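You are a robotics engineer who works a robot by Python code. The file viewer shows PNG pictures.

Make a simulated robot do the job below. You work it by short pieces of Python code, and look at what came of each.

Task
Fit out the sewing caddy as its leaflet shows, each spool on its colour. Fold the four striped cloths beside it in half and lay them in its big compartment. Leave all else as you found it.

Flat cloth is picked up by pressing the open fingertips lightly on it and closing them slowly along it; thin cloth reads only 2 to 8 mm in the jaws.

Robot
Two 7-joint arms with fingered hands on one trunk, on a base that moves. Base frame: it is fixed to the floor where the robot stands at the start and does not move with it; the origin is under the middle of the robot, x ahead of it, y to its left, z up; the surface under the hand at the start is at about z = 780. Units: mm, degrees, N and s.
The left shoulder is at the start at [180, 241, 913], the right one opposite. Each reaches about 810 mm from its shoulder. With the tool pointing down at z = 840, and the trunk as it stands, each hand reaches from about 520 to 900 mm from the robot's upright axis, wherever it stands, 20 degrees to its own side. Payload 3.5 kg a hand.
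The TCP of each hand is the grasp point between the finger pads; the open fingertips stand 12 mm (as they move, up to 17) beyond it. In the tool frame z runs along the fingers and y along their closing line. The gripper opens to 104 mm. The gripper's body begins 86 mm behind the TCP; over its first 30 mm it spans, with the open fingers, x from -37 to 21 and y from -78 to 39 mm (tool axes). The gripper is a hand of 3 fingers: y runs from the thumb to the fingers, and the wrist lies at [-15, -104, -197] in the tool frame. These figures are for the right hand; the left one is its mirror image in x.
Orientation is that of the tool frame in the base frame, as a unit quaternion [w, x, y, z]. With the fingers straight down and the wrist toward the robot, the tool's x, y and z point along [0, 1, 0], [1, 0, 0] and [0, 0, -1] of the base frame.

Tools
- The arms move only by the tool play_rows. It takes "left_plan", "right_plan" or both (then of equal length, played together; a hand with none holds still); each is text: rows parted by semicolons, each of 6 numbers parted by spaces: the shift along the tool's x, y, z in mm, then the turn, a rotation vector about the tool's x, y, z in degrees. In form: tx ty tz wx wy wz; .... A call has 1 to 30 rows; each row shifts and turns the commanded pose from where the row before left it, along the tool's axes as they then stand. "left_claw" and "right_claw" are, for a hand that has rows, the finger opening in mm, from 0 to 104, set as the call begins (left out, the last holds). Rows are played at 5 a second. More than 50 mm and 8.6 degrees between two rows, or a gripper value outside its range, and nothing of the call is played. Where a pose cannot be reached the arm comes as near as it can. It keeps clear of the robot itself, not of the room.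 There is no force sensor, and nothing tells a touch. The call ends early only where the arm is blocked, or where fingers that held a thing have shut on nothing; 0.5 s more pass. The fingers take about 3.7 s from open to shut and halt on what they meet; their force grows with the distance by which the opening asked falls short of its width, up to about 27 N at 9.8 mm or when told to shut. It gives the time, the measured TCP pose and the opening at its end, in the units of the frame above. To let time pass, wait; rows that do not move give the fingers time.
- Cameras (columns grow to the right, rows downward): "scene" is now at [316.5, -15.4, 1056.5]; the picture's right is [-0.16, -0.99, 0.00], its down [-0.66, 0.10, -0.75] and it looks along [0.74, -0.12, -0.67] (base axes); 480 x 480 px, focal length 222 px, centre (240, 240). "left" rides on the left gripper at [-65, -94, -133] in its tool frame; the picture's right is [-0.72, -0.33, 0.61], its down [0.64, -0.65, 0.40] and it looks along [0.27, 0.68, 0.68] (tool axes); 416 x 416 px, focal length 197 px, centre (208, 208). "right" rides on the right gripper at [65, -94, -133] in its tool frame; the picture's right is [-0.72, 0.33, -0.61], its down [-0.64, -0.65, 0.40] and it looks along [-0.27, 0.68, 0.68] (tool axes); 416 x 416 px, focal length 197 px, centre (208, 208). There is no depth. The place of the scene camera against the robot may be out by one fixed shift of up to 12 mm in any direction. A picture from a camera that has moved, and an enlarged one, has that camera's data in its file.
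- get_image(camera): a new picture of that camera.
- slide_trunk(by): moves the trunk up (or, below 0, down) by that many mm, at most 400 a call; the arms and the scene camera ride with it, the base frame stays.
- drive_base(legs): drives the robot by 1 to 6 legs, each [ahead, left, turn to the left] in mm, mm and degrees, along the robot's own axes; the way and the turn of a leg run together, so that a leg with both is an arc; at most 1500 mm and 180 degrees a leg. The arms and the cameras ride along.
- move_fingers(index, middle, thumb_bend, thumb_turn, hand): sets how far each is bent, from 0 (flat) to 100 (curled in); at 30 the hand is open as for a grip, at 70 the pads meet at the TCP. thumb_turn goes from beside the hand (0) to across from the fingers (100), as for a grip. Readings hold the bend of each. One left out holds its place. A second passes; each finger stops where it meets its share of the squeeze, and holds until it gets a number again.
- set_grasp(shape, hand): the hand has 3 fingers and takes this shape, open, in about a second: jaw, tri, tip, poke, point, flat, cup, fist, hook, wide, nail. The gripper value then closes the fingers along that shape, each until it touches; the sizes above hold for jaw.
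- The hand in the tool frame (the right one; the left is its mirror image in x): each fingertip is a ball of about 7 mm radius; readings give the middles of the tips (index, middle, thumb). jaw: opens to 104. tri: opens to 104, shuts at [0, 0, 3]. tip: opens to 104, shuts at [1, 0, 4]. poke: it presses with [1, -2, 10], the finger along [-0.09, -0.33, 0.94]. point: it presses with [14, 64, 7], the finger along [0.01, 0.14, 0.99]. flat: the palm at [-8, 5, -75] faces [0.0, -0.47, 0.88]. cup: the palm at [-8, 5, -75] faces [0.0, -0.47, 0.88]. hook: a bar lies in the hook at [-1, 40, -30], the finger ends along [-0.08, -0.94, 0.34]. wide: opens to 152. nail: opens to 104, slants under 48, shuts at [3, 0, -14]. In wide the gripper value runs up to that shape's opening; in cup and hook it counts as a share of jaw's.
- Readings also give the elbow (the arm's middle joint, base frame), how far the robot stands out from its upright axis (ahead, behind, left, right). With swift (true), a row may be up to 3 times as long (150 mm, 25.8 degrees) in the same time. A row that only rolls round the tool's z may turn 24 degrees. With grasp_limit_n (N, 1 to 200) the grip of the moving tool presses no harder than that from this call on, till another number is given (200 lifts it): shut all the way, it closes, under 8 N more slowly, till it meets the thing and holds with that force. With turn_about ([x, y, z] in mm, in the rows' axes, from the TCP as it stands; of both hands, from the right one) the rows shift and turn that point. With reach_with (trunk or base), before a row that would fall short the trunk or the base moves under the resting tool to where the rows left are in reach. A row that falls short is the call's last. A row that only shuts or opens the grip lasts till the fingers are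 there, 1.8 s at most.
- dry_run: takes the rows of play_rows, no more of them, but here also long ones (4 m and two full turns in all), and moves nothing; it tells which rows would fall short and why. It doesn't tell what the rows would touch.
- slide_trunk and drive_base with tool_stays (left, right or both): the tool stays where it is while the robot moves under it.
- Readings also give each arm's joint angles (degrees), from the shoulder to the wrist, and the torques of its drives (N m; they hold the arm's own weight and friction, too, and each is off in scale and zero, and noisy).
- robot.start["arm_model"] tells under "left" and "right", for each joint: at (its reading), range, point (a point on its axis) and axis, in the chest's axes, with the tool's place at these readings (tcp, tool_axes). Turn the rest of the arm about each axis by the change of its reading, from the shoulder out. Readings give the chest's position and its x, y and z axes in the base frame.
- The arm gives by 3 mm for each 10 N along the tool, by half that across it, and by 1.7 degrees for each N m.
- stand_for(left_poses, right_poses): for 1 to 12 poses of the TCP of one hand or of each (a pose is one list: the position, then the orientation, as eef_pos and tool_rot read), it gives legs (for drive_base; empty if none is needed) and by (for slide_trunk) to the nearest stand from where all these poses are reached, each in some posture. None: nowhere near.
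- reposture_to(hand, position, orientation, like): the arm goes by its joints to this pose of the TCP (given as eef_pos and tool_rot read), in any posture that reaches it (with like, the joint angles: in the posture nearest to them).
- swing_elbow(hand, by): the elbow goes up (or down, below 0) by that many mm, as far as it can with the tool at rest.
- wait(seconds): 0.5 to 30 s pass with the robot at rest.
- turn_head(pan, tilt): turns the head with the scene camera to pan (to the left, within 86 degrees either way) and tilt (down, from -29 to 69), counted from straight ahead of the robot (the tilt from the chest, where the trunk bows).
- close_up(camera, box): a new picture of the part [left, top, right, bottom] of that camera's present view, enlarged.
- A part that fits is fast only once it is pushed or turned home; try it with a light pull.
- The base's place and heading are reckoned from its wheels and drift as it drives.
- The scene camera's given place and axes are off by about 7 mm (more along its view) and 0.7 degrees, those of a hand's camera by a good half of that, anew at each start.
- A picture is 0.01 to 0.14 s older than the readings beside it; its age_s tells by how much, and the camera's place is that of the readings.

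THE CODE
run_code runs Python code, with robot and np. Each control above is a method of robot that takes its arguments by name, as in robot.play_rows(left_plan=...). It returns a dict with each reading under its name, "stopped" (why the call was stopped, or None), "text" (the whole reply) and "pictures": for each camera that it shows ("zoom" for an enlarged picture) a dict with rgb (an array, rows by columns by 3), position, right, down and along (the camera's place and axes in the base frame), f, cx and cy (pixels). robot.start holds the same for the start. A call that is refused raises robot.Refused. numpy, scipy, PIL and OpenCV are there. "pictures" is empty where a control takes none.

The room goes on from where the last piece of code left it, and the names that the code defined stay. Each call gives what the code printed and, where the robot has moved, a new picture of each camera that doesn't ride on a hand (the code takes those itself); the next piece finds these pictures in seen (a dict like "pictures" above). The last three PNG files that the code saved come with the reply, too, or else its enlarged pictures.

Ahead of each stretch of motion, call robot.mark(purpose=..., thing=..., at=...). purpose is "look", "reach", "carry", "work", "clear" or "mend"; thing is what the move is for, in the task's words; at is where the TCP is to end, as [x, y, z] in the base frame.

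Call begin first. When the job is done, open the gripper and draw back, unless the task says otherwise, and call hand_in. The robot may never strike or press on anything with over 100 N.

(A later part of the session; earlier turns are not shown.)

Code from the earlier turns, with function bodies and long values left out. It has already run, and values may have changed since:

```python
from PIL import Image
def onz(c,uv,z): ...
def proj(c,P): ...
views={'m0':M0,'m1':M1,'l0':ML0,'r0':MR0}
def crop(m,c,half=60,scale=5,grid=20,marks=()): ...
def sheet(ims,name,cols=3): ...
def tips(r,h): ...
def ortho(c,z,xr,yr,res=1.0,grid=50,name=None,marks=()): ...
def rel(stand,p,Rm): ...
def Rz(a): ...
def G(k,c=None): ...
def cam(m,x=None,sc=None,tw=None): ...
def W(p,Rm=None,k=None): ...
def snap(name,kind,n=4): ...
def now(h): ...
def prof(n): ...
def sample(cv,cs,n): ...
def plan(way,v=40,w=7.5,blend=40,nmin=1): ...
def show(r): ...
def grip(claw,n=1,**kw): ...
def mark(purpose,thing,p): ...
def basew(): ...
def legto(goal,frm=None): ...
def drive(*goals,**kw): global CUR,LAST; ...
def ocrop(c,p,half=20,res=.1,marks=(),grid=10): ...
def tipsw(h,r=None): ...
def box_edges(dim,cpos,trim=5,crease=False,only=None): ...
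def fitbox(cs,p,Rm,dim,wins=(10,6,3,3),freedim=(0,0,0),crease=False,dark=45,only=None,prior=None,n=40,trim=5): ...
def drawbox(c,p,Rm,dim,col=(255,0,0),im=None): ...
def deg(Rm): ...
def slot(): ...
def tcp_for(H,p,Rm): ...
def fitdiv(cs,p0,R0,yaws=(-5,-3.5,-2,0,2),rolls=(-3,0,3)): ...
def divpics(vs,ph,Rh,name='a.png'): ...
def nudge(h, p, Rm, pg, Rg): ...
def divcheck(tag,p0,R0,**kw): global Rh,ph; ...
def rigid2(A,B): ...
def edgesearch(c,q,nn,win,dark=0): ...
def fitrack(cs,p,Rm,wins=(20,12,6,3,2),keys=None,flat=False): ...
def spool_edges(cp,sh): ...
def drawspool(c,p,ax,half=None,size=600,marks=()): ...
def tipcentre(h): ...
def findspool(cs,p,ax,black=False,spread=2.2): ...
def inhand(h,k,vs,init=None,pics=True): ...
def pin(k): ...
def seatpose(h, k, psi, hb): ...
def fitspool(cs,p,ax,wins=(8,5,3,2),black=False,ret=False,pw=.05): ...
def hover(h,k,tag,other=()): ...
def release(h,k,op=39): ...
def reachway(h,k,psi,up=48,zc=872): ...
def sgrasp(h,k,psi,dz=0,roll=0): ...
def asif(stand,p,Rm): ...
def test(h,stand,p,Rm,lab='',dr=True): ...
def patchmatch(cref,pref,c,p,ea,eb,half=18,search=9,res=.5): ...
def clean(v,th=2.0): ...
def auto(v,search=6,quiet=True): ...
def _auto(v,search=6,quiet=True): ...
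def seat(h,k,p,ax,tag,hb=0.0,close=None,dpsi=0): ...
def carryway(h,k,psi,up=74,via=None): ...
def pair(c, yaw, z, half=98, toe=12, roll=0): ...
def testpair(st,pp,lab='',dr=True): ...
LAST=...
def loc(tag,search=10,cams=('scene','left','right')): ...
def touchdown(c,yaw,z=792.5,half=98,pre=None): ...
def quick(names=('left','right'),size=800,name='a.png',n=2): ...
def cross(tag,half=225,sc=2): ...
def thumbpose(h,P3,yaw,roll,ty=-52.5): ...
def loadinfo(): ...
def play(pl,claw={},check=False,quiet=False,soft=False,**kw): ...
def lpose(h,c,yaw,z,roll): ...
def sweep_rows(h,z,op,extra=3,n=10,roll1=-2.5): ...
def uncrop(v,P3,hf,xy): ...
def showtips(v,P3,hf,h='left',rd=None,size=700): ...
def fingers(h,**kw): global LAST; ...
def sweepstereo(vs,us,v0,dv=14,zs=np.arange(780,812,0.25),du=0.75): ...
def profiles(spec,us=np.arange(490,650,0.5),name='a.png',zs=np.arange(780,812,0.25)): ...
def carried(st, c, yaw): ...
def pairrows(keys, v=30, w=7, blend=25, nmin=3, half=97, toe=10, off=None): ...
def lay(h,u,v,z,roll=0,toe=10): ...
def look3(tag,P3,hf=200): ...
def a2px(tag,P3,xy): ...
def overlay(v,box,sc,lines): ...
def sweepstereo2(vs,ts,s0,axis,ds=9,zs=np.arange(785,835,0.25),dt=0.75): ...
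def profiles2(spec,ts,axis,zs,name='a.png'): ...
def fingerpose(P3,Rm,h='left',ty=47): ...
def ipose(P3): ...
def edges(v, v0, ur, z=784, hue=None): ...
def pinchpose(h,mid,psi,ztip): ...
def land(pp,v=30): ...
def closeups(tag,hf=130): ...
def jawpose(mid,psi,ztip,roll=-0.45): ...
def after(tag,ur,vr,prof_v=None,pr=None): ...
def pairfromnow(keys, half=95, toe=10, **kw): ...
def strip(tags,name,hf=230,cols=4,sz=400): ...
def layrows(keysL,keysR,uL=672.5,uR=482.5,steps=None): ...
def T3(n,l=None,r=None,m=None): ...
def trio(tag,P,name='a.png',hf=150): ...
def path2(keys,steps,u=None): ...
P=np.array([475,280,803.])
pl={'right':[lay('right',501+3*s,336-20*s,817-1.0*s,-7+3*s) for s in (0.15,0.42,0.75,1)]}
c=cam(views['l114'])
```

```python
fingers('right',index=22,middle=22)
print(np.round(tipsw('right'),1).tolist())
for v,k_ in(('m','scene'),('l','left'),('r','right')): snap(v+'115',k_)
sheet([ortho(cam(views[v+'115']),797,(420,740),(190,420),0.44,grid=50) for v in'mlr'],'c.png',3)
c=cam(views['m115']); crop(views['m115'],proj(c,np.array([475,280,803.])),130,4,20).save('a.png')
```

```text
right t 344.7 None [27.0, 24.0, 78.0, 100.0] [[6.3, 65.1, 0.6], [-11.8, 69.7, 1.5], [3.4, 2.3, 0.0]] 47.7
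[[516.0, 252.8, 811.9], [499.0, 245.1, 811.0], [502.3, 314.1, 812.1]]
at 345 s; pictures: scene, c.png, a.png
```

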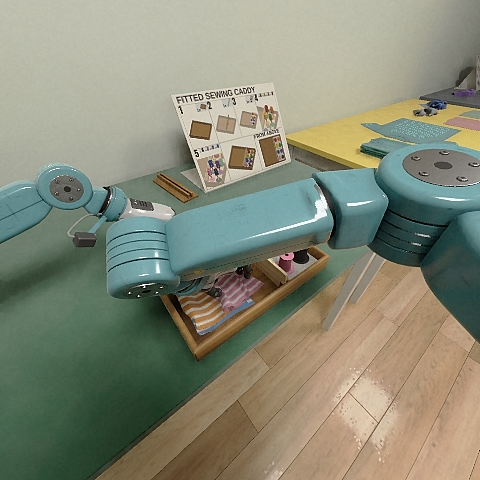

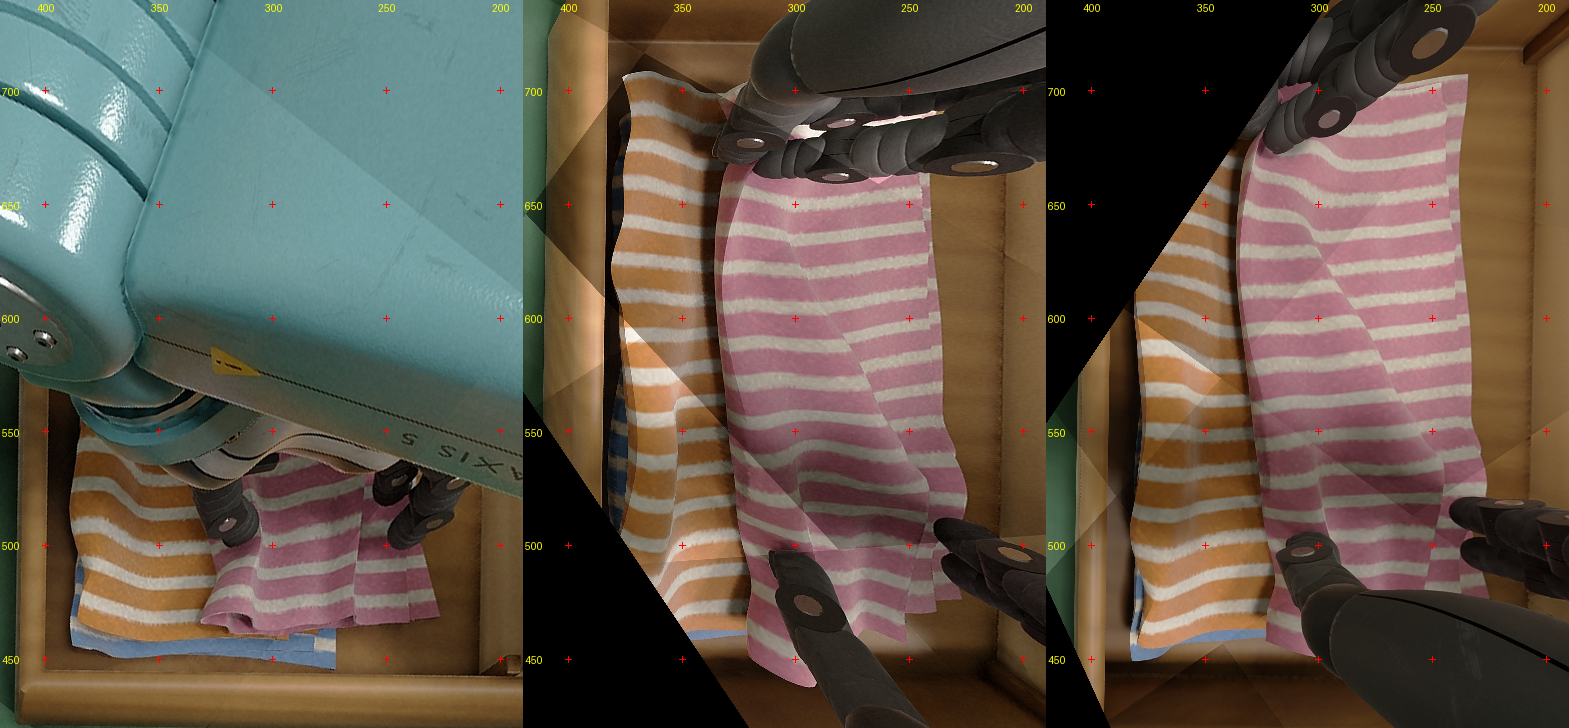

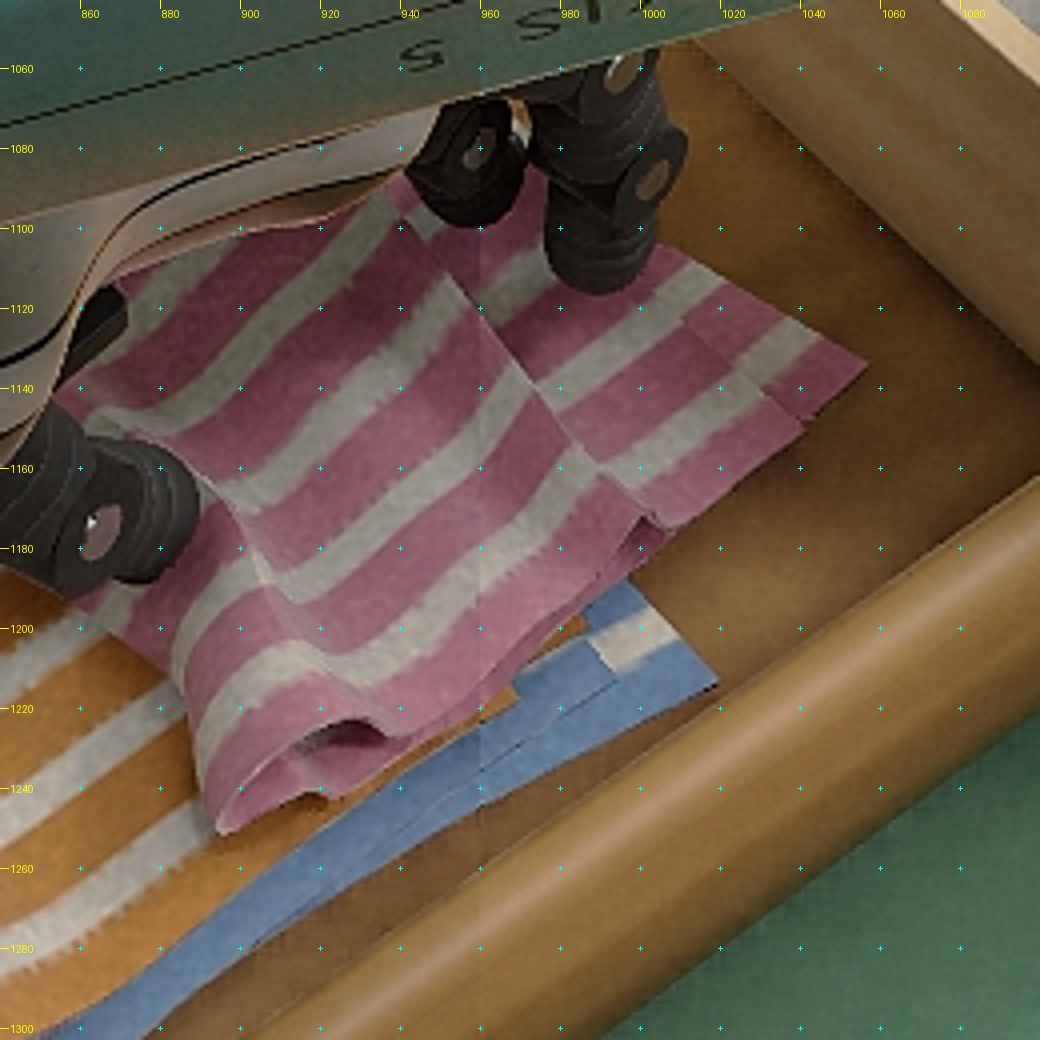

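```python
keys={'left':[(671.5,338,819,-6),(671.5,341,826,-4),(671.5,342,850,-1),(672,340,895,0)],'right':[(499,317,813,0),(499,319,821,0),(496,322,848,0),(486,330,895,0)]}
pl=path2(keys,[0.4,1,1.55,2.1,2.6,3.1,3.55,3.85,4])
if play(pl,check=True):
    mark('clear','pink cloth',(579,335,895))
    play(pl,{'left':60,'right':70},soft=True)
    for v,k_ in(('m','scene'),('l','left'),('r','right')): snap(v+'116',k_)
    sheet([ortho(cam(views[v+'116']),799,(420,740),(190,420),0.44,grid=50) for v in'mlr'],'c.png',3)
    profiles2([(('l116','r116'),u) for u in (500,560,620,670)],np.arange(225,395,0.5),1,np.arange(788,826,0.25),'a.png')
    sheet([Image.fromarray(views[v+'116']['rgb']).resize((800,800),Image.LANCZOS) for v in'lr'],'b.png',2)
```

```text
9 rows: ['every row is in reach']
t 347.2 stop None
 left [671.9 339.5 895.2] err [-0.1 -0.5  0.2] [-0.1 -0.  -0. ] open 58.6 q [98, 44, -66, 92, 94, -72, -16]
 right [485.6 329.3 895. ] err [-0.4 -0.7  0. ] [-0.3 -0.2 -0.1] open 68.8 q [126, -6, -95, 98, -95, 111, -38] left joints allow a turn about the tool's z of: [80.0, -190.0] right joints allow a turn about the tool's z of: [260.0, -120.0]
at 347 s; pictures: scene, c.png, a.png, b.png
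```

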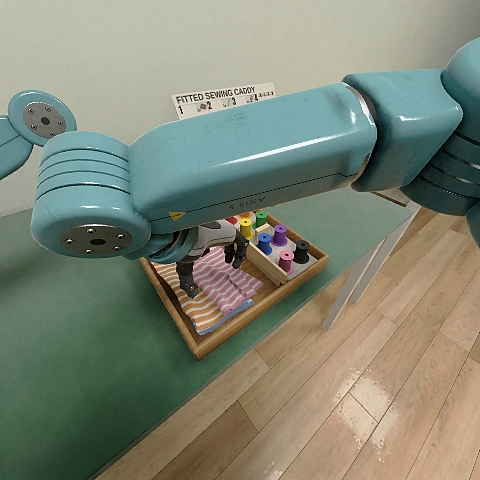

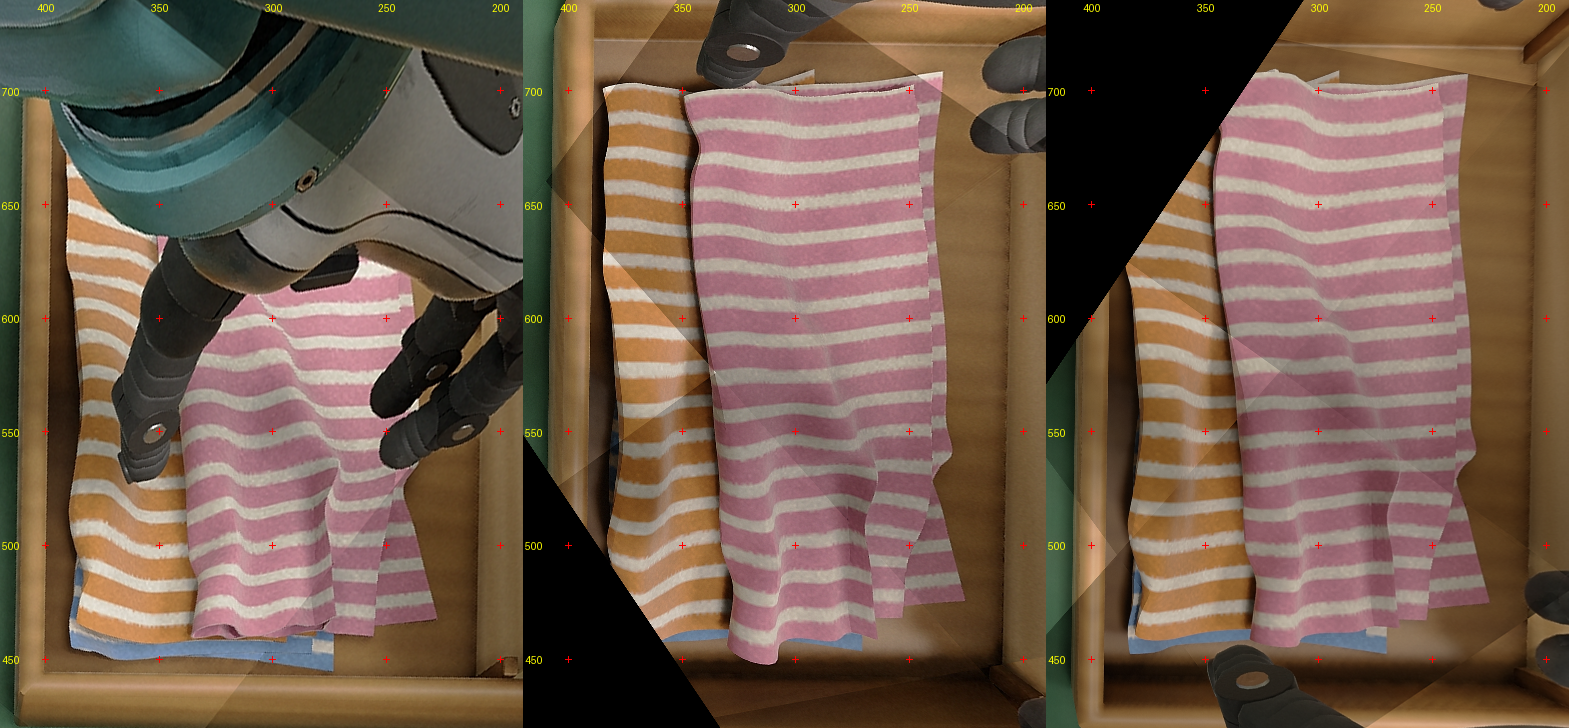

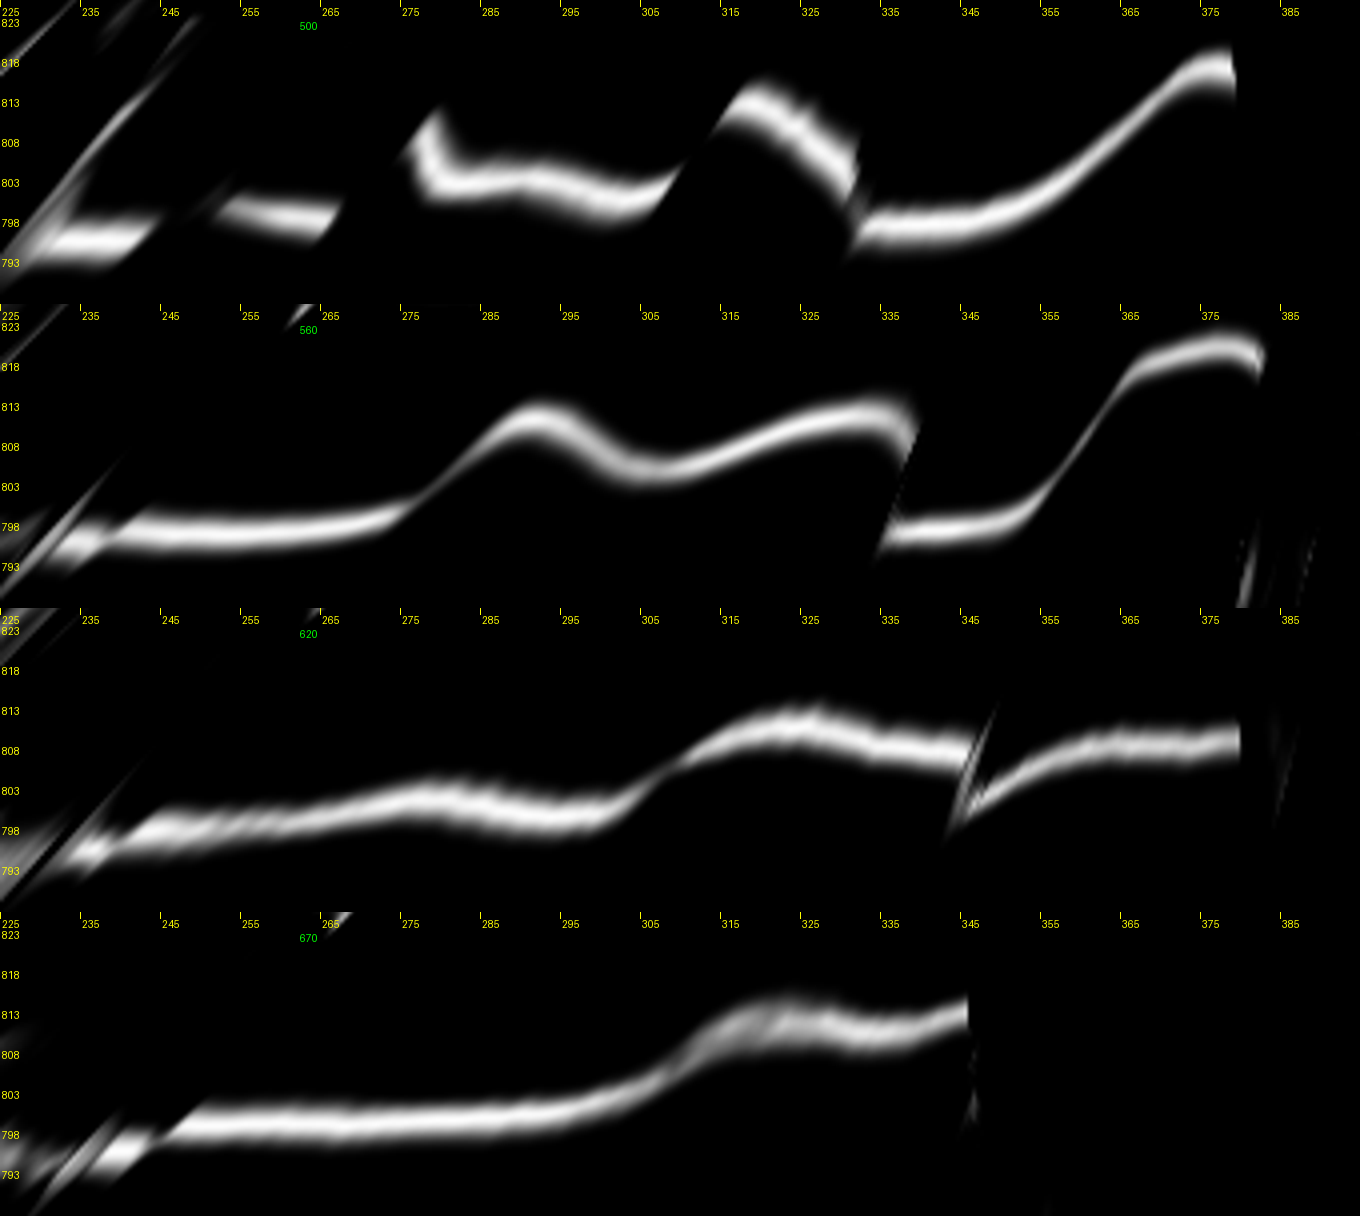

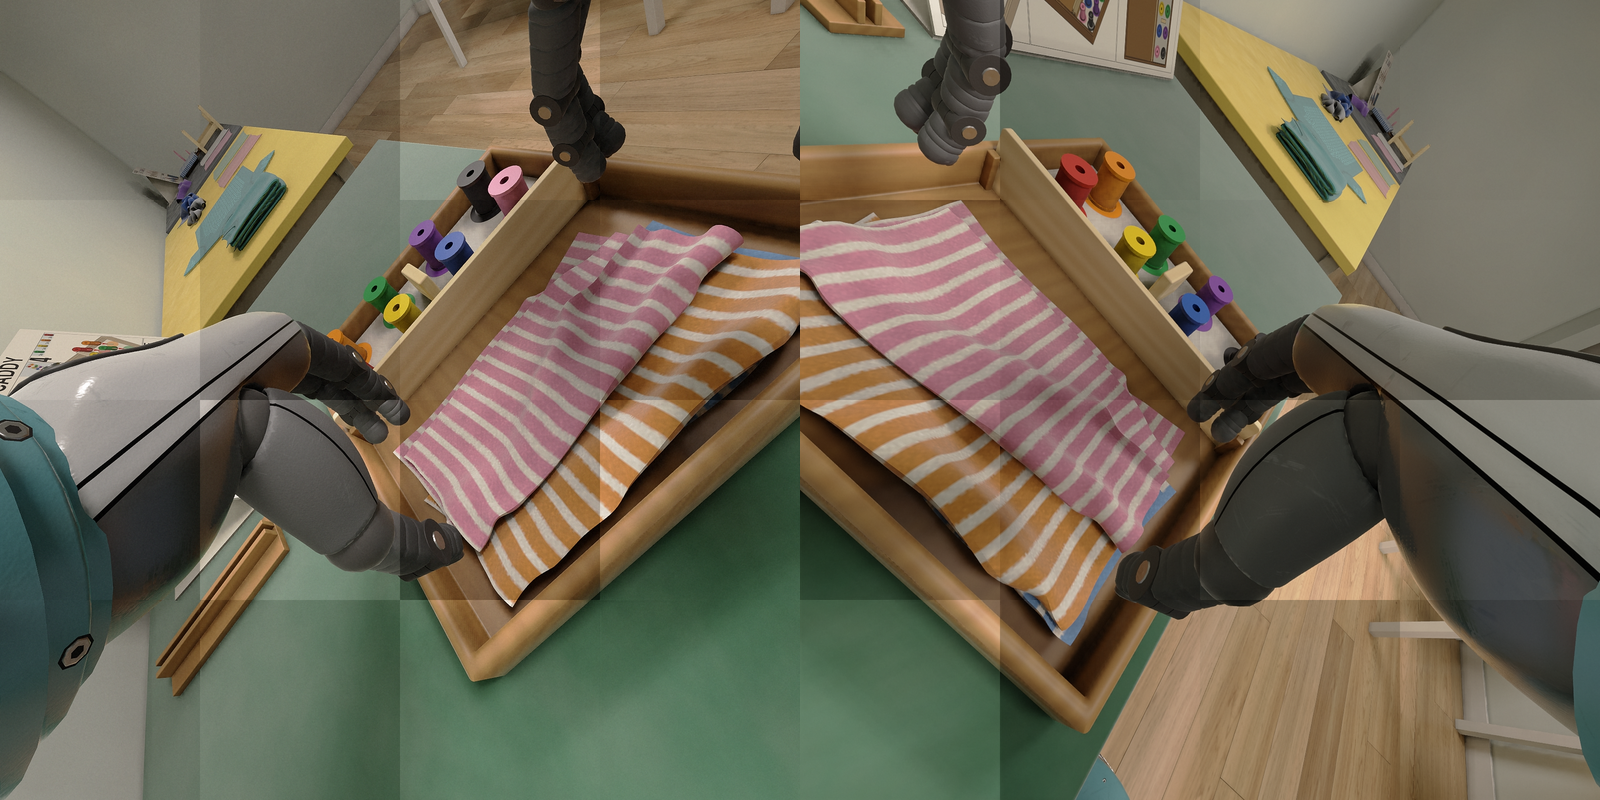

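```python
for t in ('73','74','75'):
    m=views['l'+t]; Q,tt=G(m['stand'],None)
    for h in('left','right'): print(t,h,np.round([Q@p+tt for p in tips(m['rd'],h)],1).tolist())
profiles2([(('l75','r75'),v) for v in (655,585,515)]+[(('l74','r74'),v) for v in (655,515)],np.arange(790,920,0.5),0,np.arange(778,808,0.25),'a.png')
sheet([ortho(cam(views[v+t]),785,(700,1000),(430,740),0.6,grid=50) for t in ('73','75') for v in'mlr'],'b.png',3)
pp=pair((848,889),0,791,half=97,toe=5)
for st in [(108,730,0),(105,720,10),(105,700,12),(105,680,15),(105,650,20)]:
    testpair(st,pp,str(st))
```

```text
73 left [[887.3, 669.7, 788.2], [889.2, 685.7, 788.1], [818.8, 684.6, 788.2]]
73 right [[876.0, 487.1, 790.0], [876.2, 470.6, 789.8], [804.8, 483.1, 790.5]]
74 left [[885.3, 669.5, 789.3], [887.2, 685.5, 789.3], [839.6, 681.8, 788.2]]
74 right [[872.8, 488.4, 790.6], [873.1, 471.9, 790.4], [819.7, 482.8, 789.4]]
75 left [[886.3, 669.6, 787.1], [888.9, 685.2, 787.8], [863.6, 677.1, 788.5]]
75 right [[874.0, 488.4, 790.1], [874.9, 471.7, 789.9], [853.8, 483.2, 792.0]]
(108, 730, 0) 
   left rel [740. 256. 791.] e 0 q [106, 35, -98, 65, 73, -49, 33] elbow [ 491. 1122. 1026.]
   right rel [740.  62. 791.] e 5 q [102, -20, -90, 17, -116, 54, -140] elbow [ 501.  620. 1010.]
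   right hand would fall short: row 2, 3 (row 2: joint 2 at its end (1 is at the shoulder); short by 6.0 mm and 0.0 degrees; the last pose is in reach with the trunk moved b
(105, 720, 10) 
   left rel [778. 133. 791.] e 0 q [103, 12, -93, 39, 81, -49, 16] elbow [ 472. 1064. 1014.]
   right rel [744. -58. 791.] e 0 q [105, 5, -97, 50, -118, 61, -120] elbow [ 563.  558. 1021.]
   every row is in reach
(105, 700, 12) 
   left rel [786. 125. 791.] e 0 q [102, 6, -90, 28, 85, -49, 6] elbow [ 467. 1029. 1011.]
   right rel [746. -64. 791.] e 0 q [105, 5, -98, 50, -119, 62, -118] elbow [ 569.  553. 1022.]
   every row is in reach
(105, 680, 15) 
   left rel [797. 103. 791.] e 9 q [103, 1, -94, 19, 93, -47, -2] elbow [ 460.  968. 1009.]
   right rel [747. -84. 791.] e 0 q [105, 8, -98, 52, -120, 63, -116] elbow [ 579.  545. 1023.]
   left hand would fall short: row 2, 3 (row 2: the arm is stretched; short by 9.0 mm and 1.0 degrees; the last pose is in reach with the trunk moved by -50.0 mm; with reach
(105, 650, 20) 
   left rel [813.  62. 791.] e 34 q [101, -2, -92, 19, 93, -45, -4] elbow [ 435.  952. 1003.]
   right rel [ 747. -121.  791.] e 0 q [106, 12, -98, 56, -121, 65, -112] elbow [ 595.  534. 1025.]
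   left hand would fall short: row 2, 3 (row 2: the arm is stretched; short by 38.0 mm and 4.0 degrees; the last pose is in reach with the trunk moved by -100.0 mm; with rea
at 347 s; pictures: scene, a.png, b.png
```

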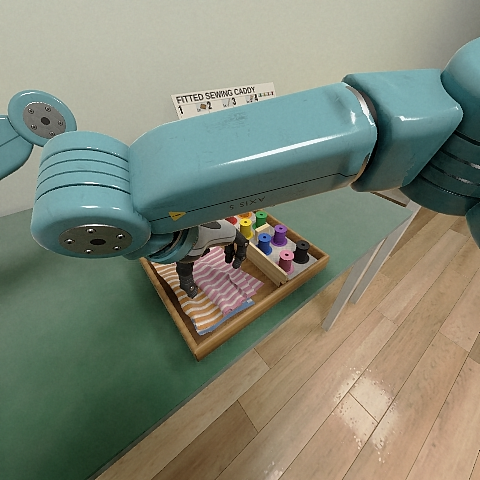

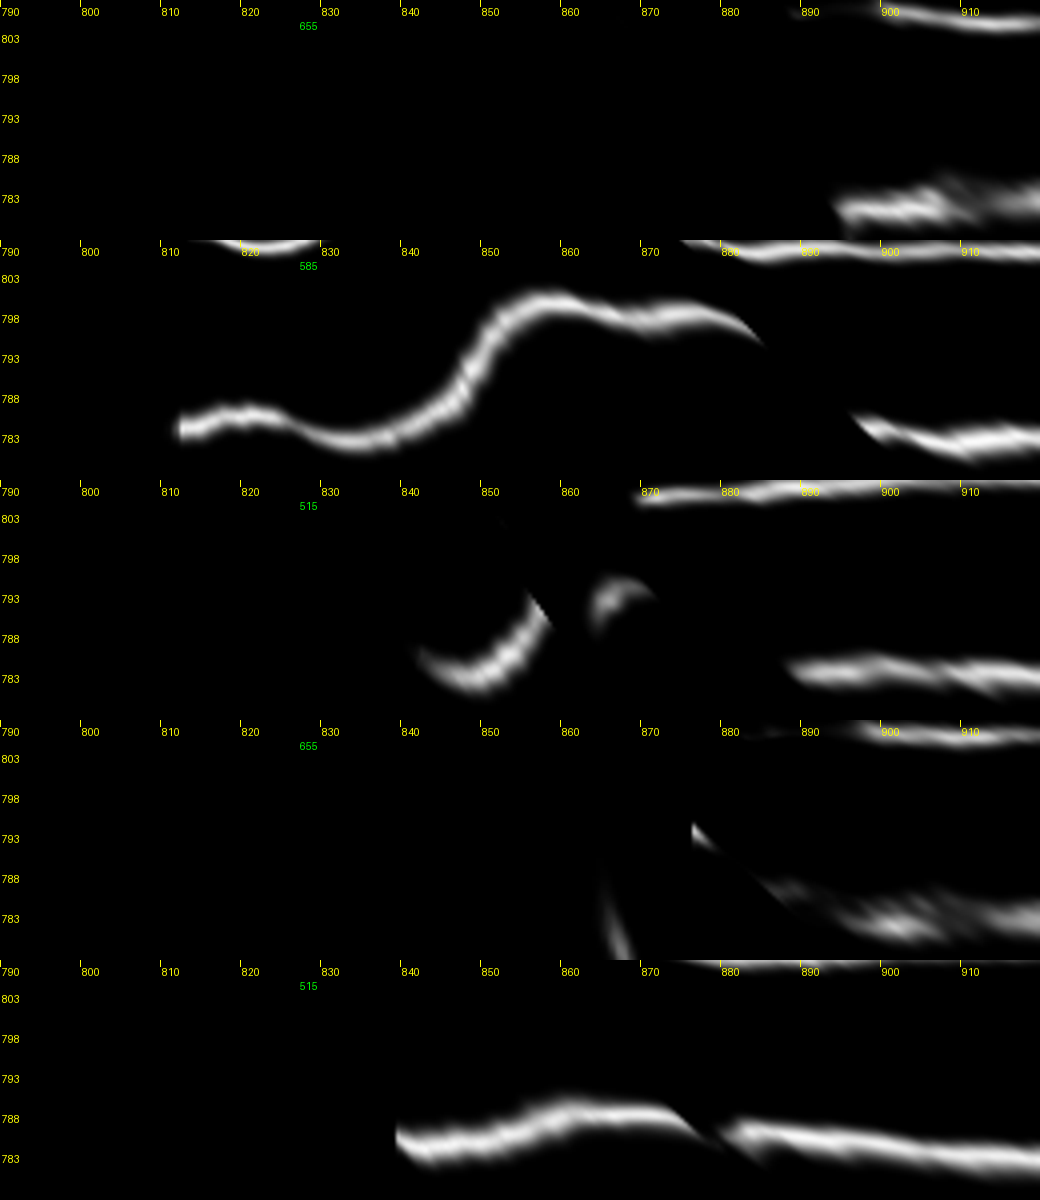

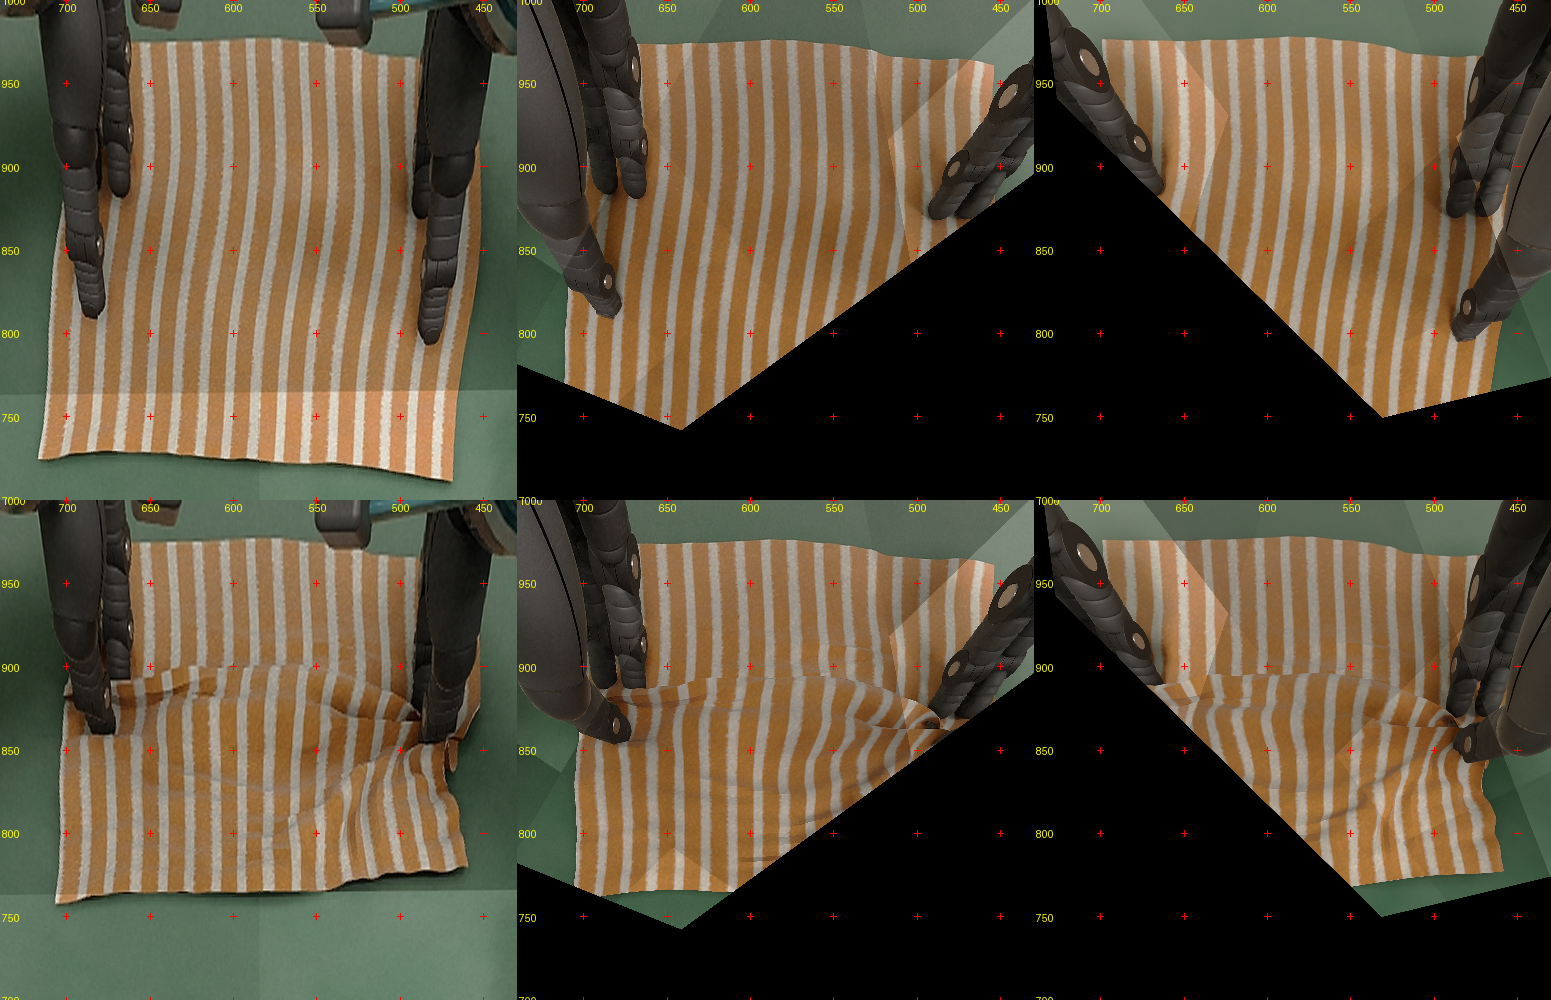

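```python
YST=(105,722,10)
cm=cam(views['m116'])
m=views['m101']; c=cam(m)
print('leaflet foot',[np.round(onz(c,np.array(q)*4,781)) for q in ((205,192),(290,160))])
for cu in (740,775):
    c_,y_=carried(YST,(cu,875),0); ppn=pair(c_,y_,895,half=95,toe=6)
    print(cu,c_,y_,{h:np.round(ppn[h][0]).tolist() for h in ppn})
    testpair(YST,pair((cu,875),0,895,half=95,toe=6),'hover')
testpair(YST,pair((858,889),0,791,half=97,toe=5),'pick')
print(LAST['stands out'],LAST['left_elbow'],W(LAST['left_elbow']))
```

```text
leaflet foot [array([886., 118., 781.]), array([ 890., -315.,  781.])]
740 [637.1 208.4] -48.5728033453266 {'left': [708.0, 271.0, 895.0], 'right': [566.0, 146.0, 895.0]}
hover 
   left rel [668. 134. 895.] e 0 q [117, 34, -94, 87, 74, -63, 43] elbow [ 417. 1167. 1078.]
   right rel [635. -53. 895.] e 0 q [118, 19, -95, 90, -115, 80, -102] elbow [ 562.  484. 1091.]
   every row is in reach
775 [660.3 182.1] -48.5728033453266 {'left': [731.0, 245.0, 895.0], 'right': [589.0, 119.0, 895.0]}
hover 
   left rel [703. 128. 895.] e 0 q [116, 28, -93, 75, 76, -62, 36] elbow [ 435. 1142. 1075.]
   right rel [670. -59. 895.] e 0 q [118, 17, -95, 81, -115, 76, -109] elbow [ 564.  496. 1087.]
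   every row is in reach
pick 
   left rel [787. 129. 791.] e 0 q [103, 7, -91, 29, 83, -49, 9] elbow [ 478. 1040. 1011.]
   right rel [754. -62. 791.] e 0 q [105, 4, -97, 46, -117, 60, -123] elbow [ 561.  568. 1020.]
   every row is in reach
[650.0, 240.0, 510.0, 300.0] [777.0, 553.0, 1010.0] [ 648.9  701.4 1010. ]
at 347 s; pictures: scene
```

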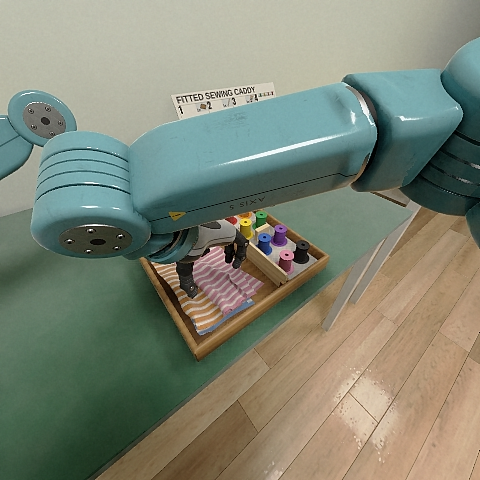

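```python
for st in [(106,735,7),(106,742,8)]:
    testpair(st,pair((775,880),0,895,half=95,toe=6),'hover'+str(st),dr=False)
    testpair(st,pair((868,889),0,791,half=97,toe=5),'pick'+str(st))
    testpair(st,pair((858,889),0,930,half=97,toe=7),'lift'+str(st))
```

```text
hover(106, 735, 7) 
   left rel [693. 157. 895.] e 0 q [116, 33, -94, 81, 75, -63, 40] elbow [ 443. 1160. 1076.]
   right rel [670. -32. 895.] e 0 q [117, 13, -94, 77, -114, 75, -111] elbow [ 553.  506. 1087.]
pick(106, 735, 7) 
   left rel [787. 156. 791.] e 0 q [103, 12, -92, 34, 82, -49, 14] elbow [ 490. 1058. 1013.]
   right rel [763. -36. 791.] e 0 q [104, -4, -96, 33, -114, 57, -132] elbow [ 545.  597. 1015.]
   every row is in reach
lift(106, 735, 7) 
   left rel [777. 157. 930.] e 0 q [116, 14, -88, 37, 85, -63, 11] elbow [ 485. 1068. 1083.]
   right rel [753. -35. 930.] e 0 q [117, -2, -91, 37, -106, 69, -138] elbow [ 544.  586. 1089.]
   every row is in reach
hover(106, 742, 8) 
   left rel [695. 138. 895.] e 0 q [116, 30, -93, 79, 75, -63, 40] elbow [ 444. 1161. 1077.]
   right rel [668. -51. 895.] e 0 q [117, 17, -95, 80, -114, 76, -110] elbow [ 557.  504. 1087.]
pick(106, 742, 8) 
   left rel [789. 136. 791.] e 0 q [103, 7, -91, 30, 82, -49, 12] elbow [ 489. 1050. 1012.]
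   right rel [762. -57. 791.] e 0 q [104, 1, -96, 39, -115, 58, -129] elbow [ 554.  587. 1017.]
   every row is in reach
lift(106, 742, 8) 
   left rel [779. 137. 930.] e 0 q [116, 10, -88, 34, 86, -63, 10] elbow [ 484. 1063. 1083.]
   right rel [752. -55. 930.] e 0 q [118, 3, -92, 43, -107, 69, -135] elbow [ 551.  577. 1090.]
   every row is in reach
at 347 s; pictures: scene
```

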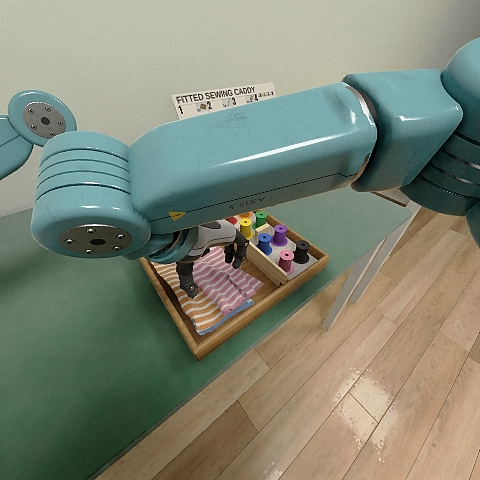

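```python
YST=(105,730,7.5)
c_,y_=carried(YST,(795,882),0); ppn=pair(c_,y_,897,half=96,toe=5)
print({h:np.round(ppn[h][0]).tolist() for h in ppn})
pl=pairfromnow([(*c_,897,y_,0)],half=96,toe=5,v=40,w=7.5)
if play(pl,check=True):
    mark('reach','yellow cloth',(795,882,897))
    play(pl,{'left':46,'right':46},soft=True)
    so=LAST['stands out']; el=rel(basew(),W(LAST['left_elbow']),np.eye(3))[0]; ew=Rz(YST[2])@el+[YST[0],YST[1],0]
    print(so,np.round(el),'elbow at stand',np.round(ew))
```

```text
{'left': [760.0, 258.0, 897.0], 'right': [621.0, 125.0, 897.0]}
8 rows: ['every row is in reach']
t 349.3 stop None
 left [759.7 257.7 898.2] err [ 0.1 -0.7  1.2] [-0.   0.1  0. ] open 46.2 q [106, 28, -75, 72, 65, -71, 32]
 right [620.4 124.8 897.2] err [-0.8 -0.4  0.2] [-0.1  0.4 -0.1] open 45.3 q [120, 10, -100, 70, -109, 71, -113] left joints allow a turn about the tool's z of: [50.0, -80.0] right joints allow a turn about the tool's z of: [50.0, -40.0]
[790.0, 240.0, 430.0, 340.0] [ 400.  358. 1035.] elbow at stand [ 455. 1137. 1035.]
at 349 s; pictures: scene
```

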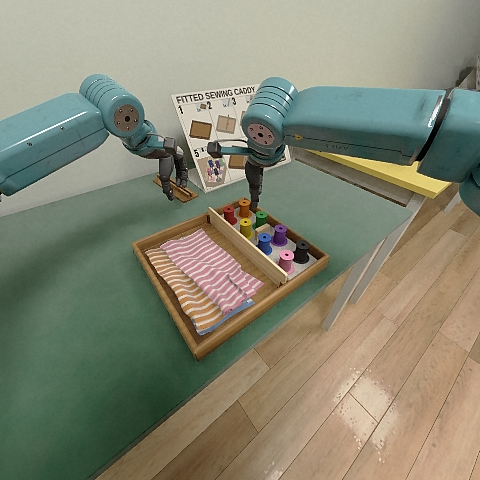

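```python
drive((100,657,-15.5),YST)
for v,k_ in(('m','scene'),('l','left'),('r','right')): snap(v+'117',k_)
sheet([ortho(cam(views[v+'117']),784,(690,1010),(725,1045),0.61,grid=50) for v in'mlr'],'a.png',3)
for v0 in (775,785,795,885,965,975,985):
    print(v0,[tuple(map(float,edges(v+'117',v0,(690,1010)))) for v in 'mlr'])
print(now('left')[0],now('right')[0])
```

```text
t 352.4 stop None
 left [793.1 980.  897.4] err [0. 0. 0.] [0. 0. 0.] open 46.2 q [106, 28, -75, 72, 65, -71, 32]
 right [794.  787.7 897.5] err [0. 0. 0.] [0. 0. 0.] open 45.3 q [120, 10, -100, 70, -109, 71, -113]
base [100.5 726.4   7.8] [349.8, 680.8, 1041.6] [790.0, 240.0, 430.0, 340.0]
775 [(727.75, 973.5), (783.0, 971.5), (724.0, 972.75)]
785 [(728.5, 910.5), (775.0, 972.0), (725.25, 973.75)]
795 [(730.0, 907.75), (766.75, 976.25), (726.75, 977.5)]
885 [(725.0, 982.75), (725.0, 980.25), (725.75, 981.75)]
965 [(728.75, 977.5), (725.0, 974.0), (776.5, 975.5)]
975 [(726.25, 978.5), (723.25, 974.5), (784.5, 976.25)]
985 [(723.0, 976.5), (721.0, 973.25), (792.5, 975.0)]
[793.1 980.  897.4] [794.  787.7 897.5]
at 352 s; pictures: scene, a.png
```

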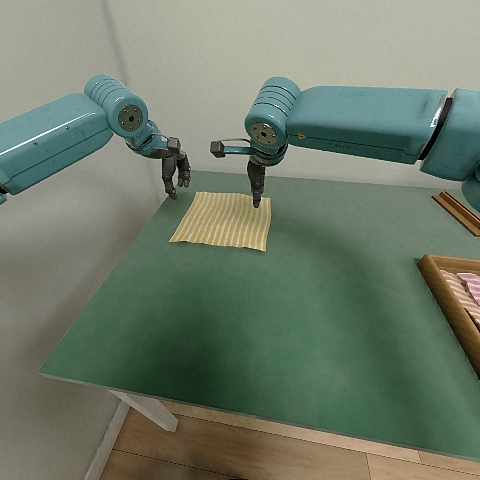

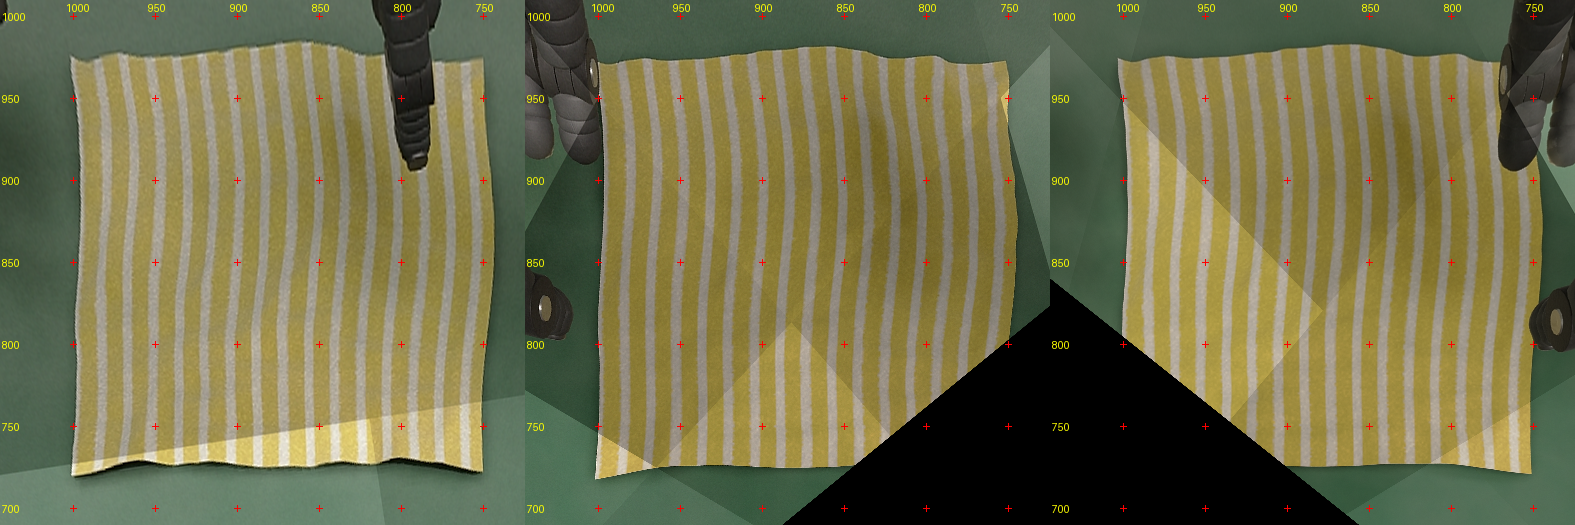

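```python
mark('reach','yellow cloth',(856,970,791))
fingers('left',index=67,middle=67,thumb_bend=38,thumb_turn=100)
fingers('right',index=67,middle=67,thumb_bend=38,thumb_turn=100)
pp={}
for h,v0,psi,zt in(('left',970,-4,787.1),('right',778,4,788.2)):
    T_=np.array(LAST[h+'_fingertips']); span=T_[:2,1].mean()-T_[2,1]; print(span)
    pp[h]=pinchpose(h,(867.5-span/2,v0),psi,zt)
pl=plan({h:[(pp[h][0]+[0,0,35],pp[h][1]),(pp[h][0]+[0,0,14],pp[h][1])] for h in pp},v=28,blend=20)
for dz in(8,4,1.5,0):
    for h in pl: pl[h].append((pp[h][0]+[0,0,dz],pp[h][1]))
if play(pl,check=True):
    play(pl,soft=True)
    after('118',(690,1010),(715,1035))
```

```text
left t 353.6 None [66.0, 67.0, 40.0, 99.0] [[-5.6, 12.4, 3.8], [11.4, 11.4, 3.8], [0.4, -50.2, 2.4]] 46.8
right t 354.8 None [66.0, 66.0, 39.0, 99.0] [[5.7, 12.3, 4.5], [-11.2, 11.7, 4.4], [0.6, -48.3, 3.0]] 46.2
60.900000000000006
60.3
10 rows: ['every row is in reach']
t 357.2 stop None
 left [856.6 969.1 791.9] err [-0.1  0.4  0.9] [ 0.1 -0.1  0.2] open 45.9 q [97, 13, -75, 44, 61, -54, 22]
 right [855.6 779.2 793.4] err [ 0.3 -0.   1.1] [-0.2  0.2  0.2] open 45.3 q [108, 3, -104, 48, -113, 57, -120] left joints allow a turn about the tool's z of: [20.0, -40.0] right joints allow a turn about the tool's z of: [30.0, -30.0]
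left [[866.9, 961.3, 788.0], [868.1, 979.6, 787.8], [806.6, 972.8, 788.0]] [[-7.1, 10.7, 4.2], [11.3, 10.7, 4.4], [0.4, -50.2, 2.4]]
right [[865.6, 785.8, 789.0], [867.9, 769.3, 789.6], [807.5, 776.3, 789.5]] [[5.8, 10.3, 4.6], [-10.8, 11.4, 4.0], [0.6, -48.3, 3.0]]
at 357 s; pictures: scene, a.png, b.png
```

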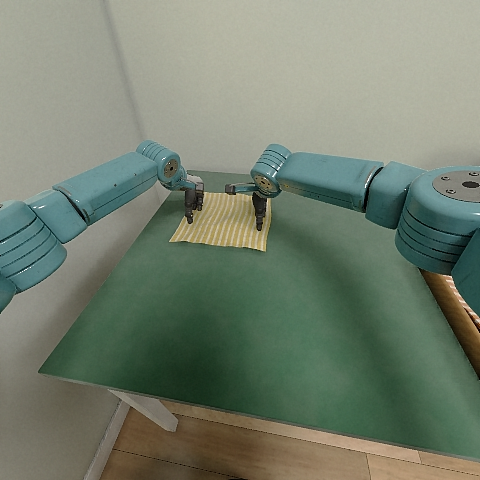

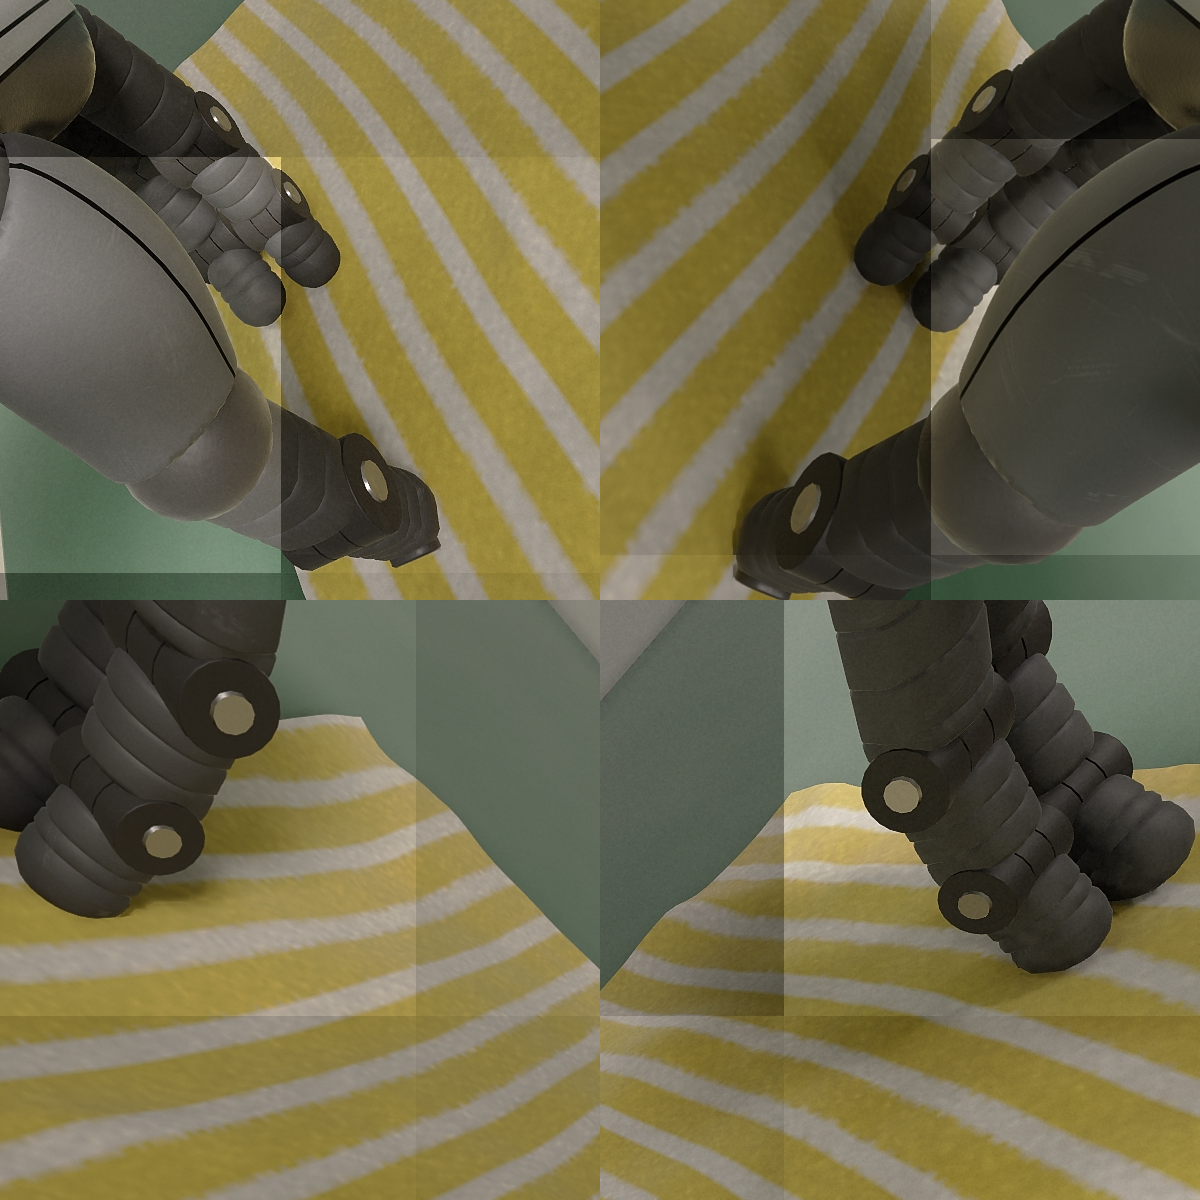

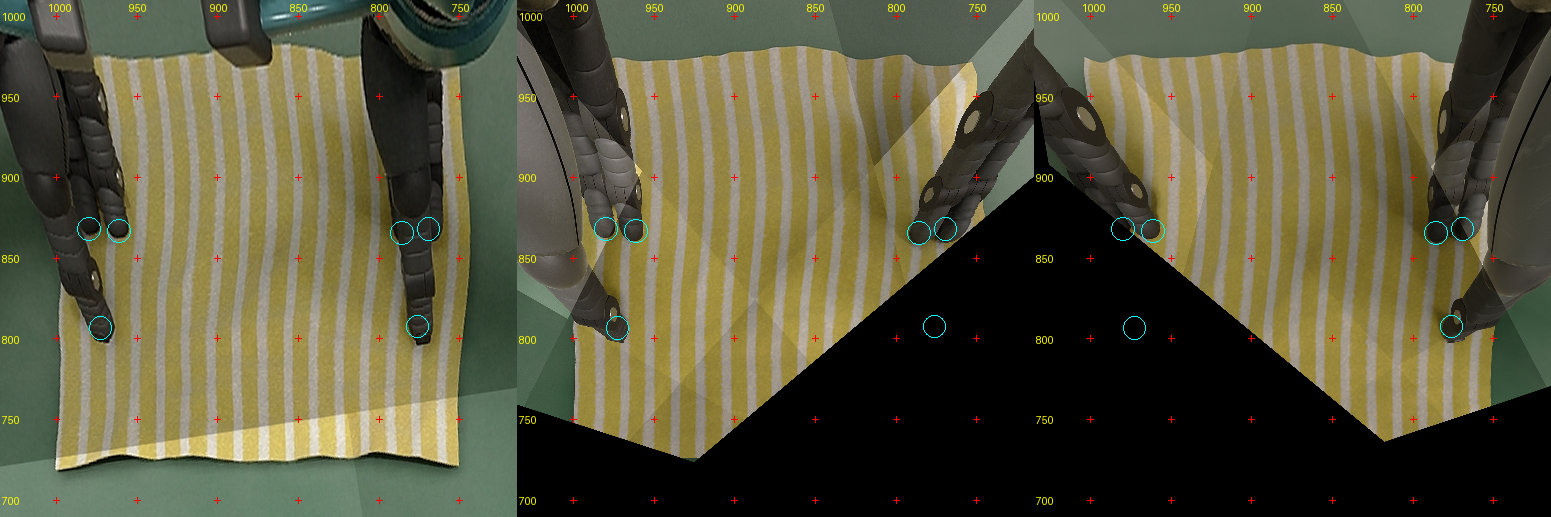

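```python
mark('work','yellow cloth',(856,970,791))
fingers('left',thumb_bend=58)
fingers('right',thumb_bend=58)
after('119',(690,1010),(715,1035))
profiles2([(('l119','r119'),v) for v in (945,875,805)],np.arange(790,920,0.5),0,np.arange(778,812,0.25),'c.png')
```

```text
left t 358.4 None [67.0, 67.0, 59.0, 100.0] [[-7.1, 10.7, 4.2], [11.3, 10.7, 4.4], [0.0, -21.8, 3.0]] 18.0
right t 359.8 None [67.0, 67.0, 55.0, 100.0] [[5.8, 10.3, 4.6], [-10.8, 11.4, 4.0], [-0.4, -27.5, 3.3]] 24.5
left [[866.3, 961.4, 789.3], [867.6, 979.7, 789.1], [830.2, 970.8, 788.2]] [[-7.1, 10.7, 4.2], [11.3, 10.7, 4.4], [-0.1, -26.0, 4.3]]
right [[863.9, 785.9, 789.7], [866.2, 769.5, 790.3], [826.6, 777.0, 790.4]] [[5.8, 10.3, 4.6], [-10.8, 11.4, 4.0], [-0.4, -27.5, 3.3]]
at 360 s; pictures: scene, a.png, b.png, c.png
```

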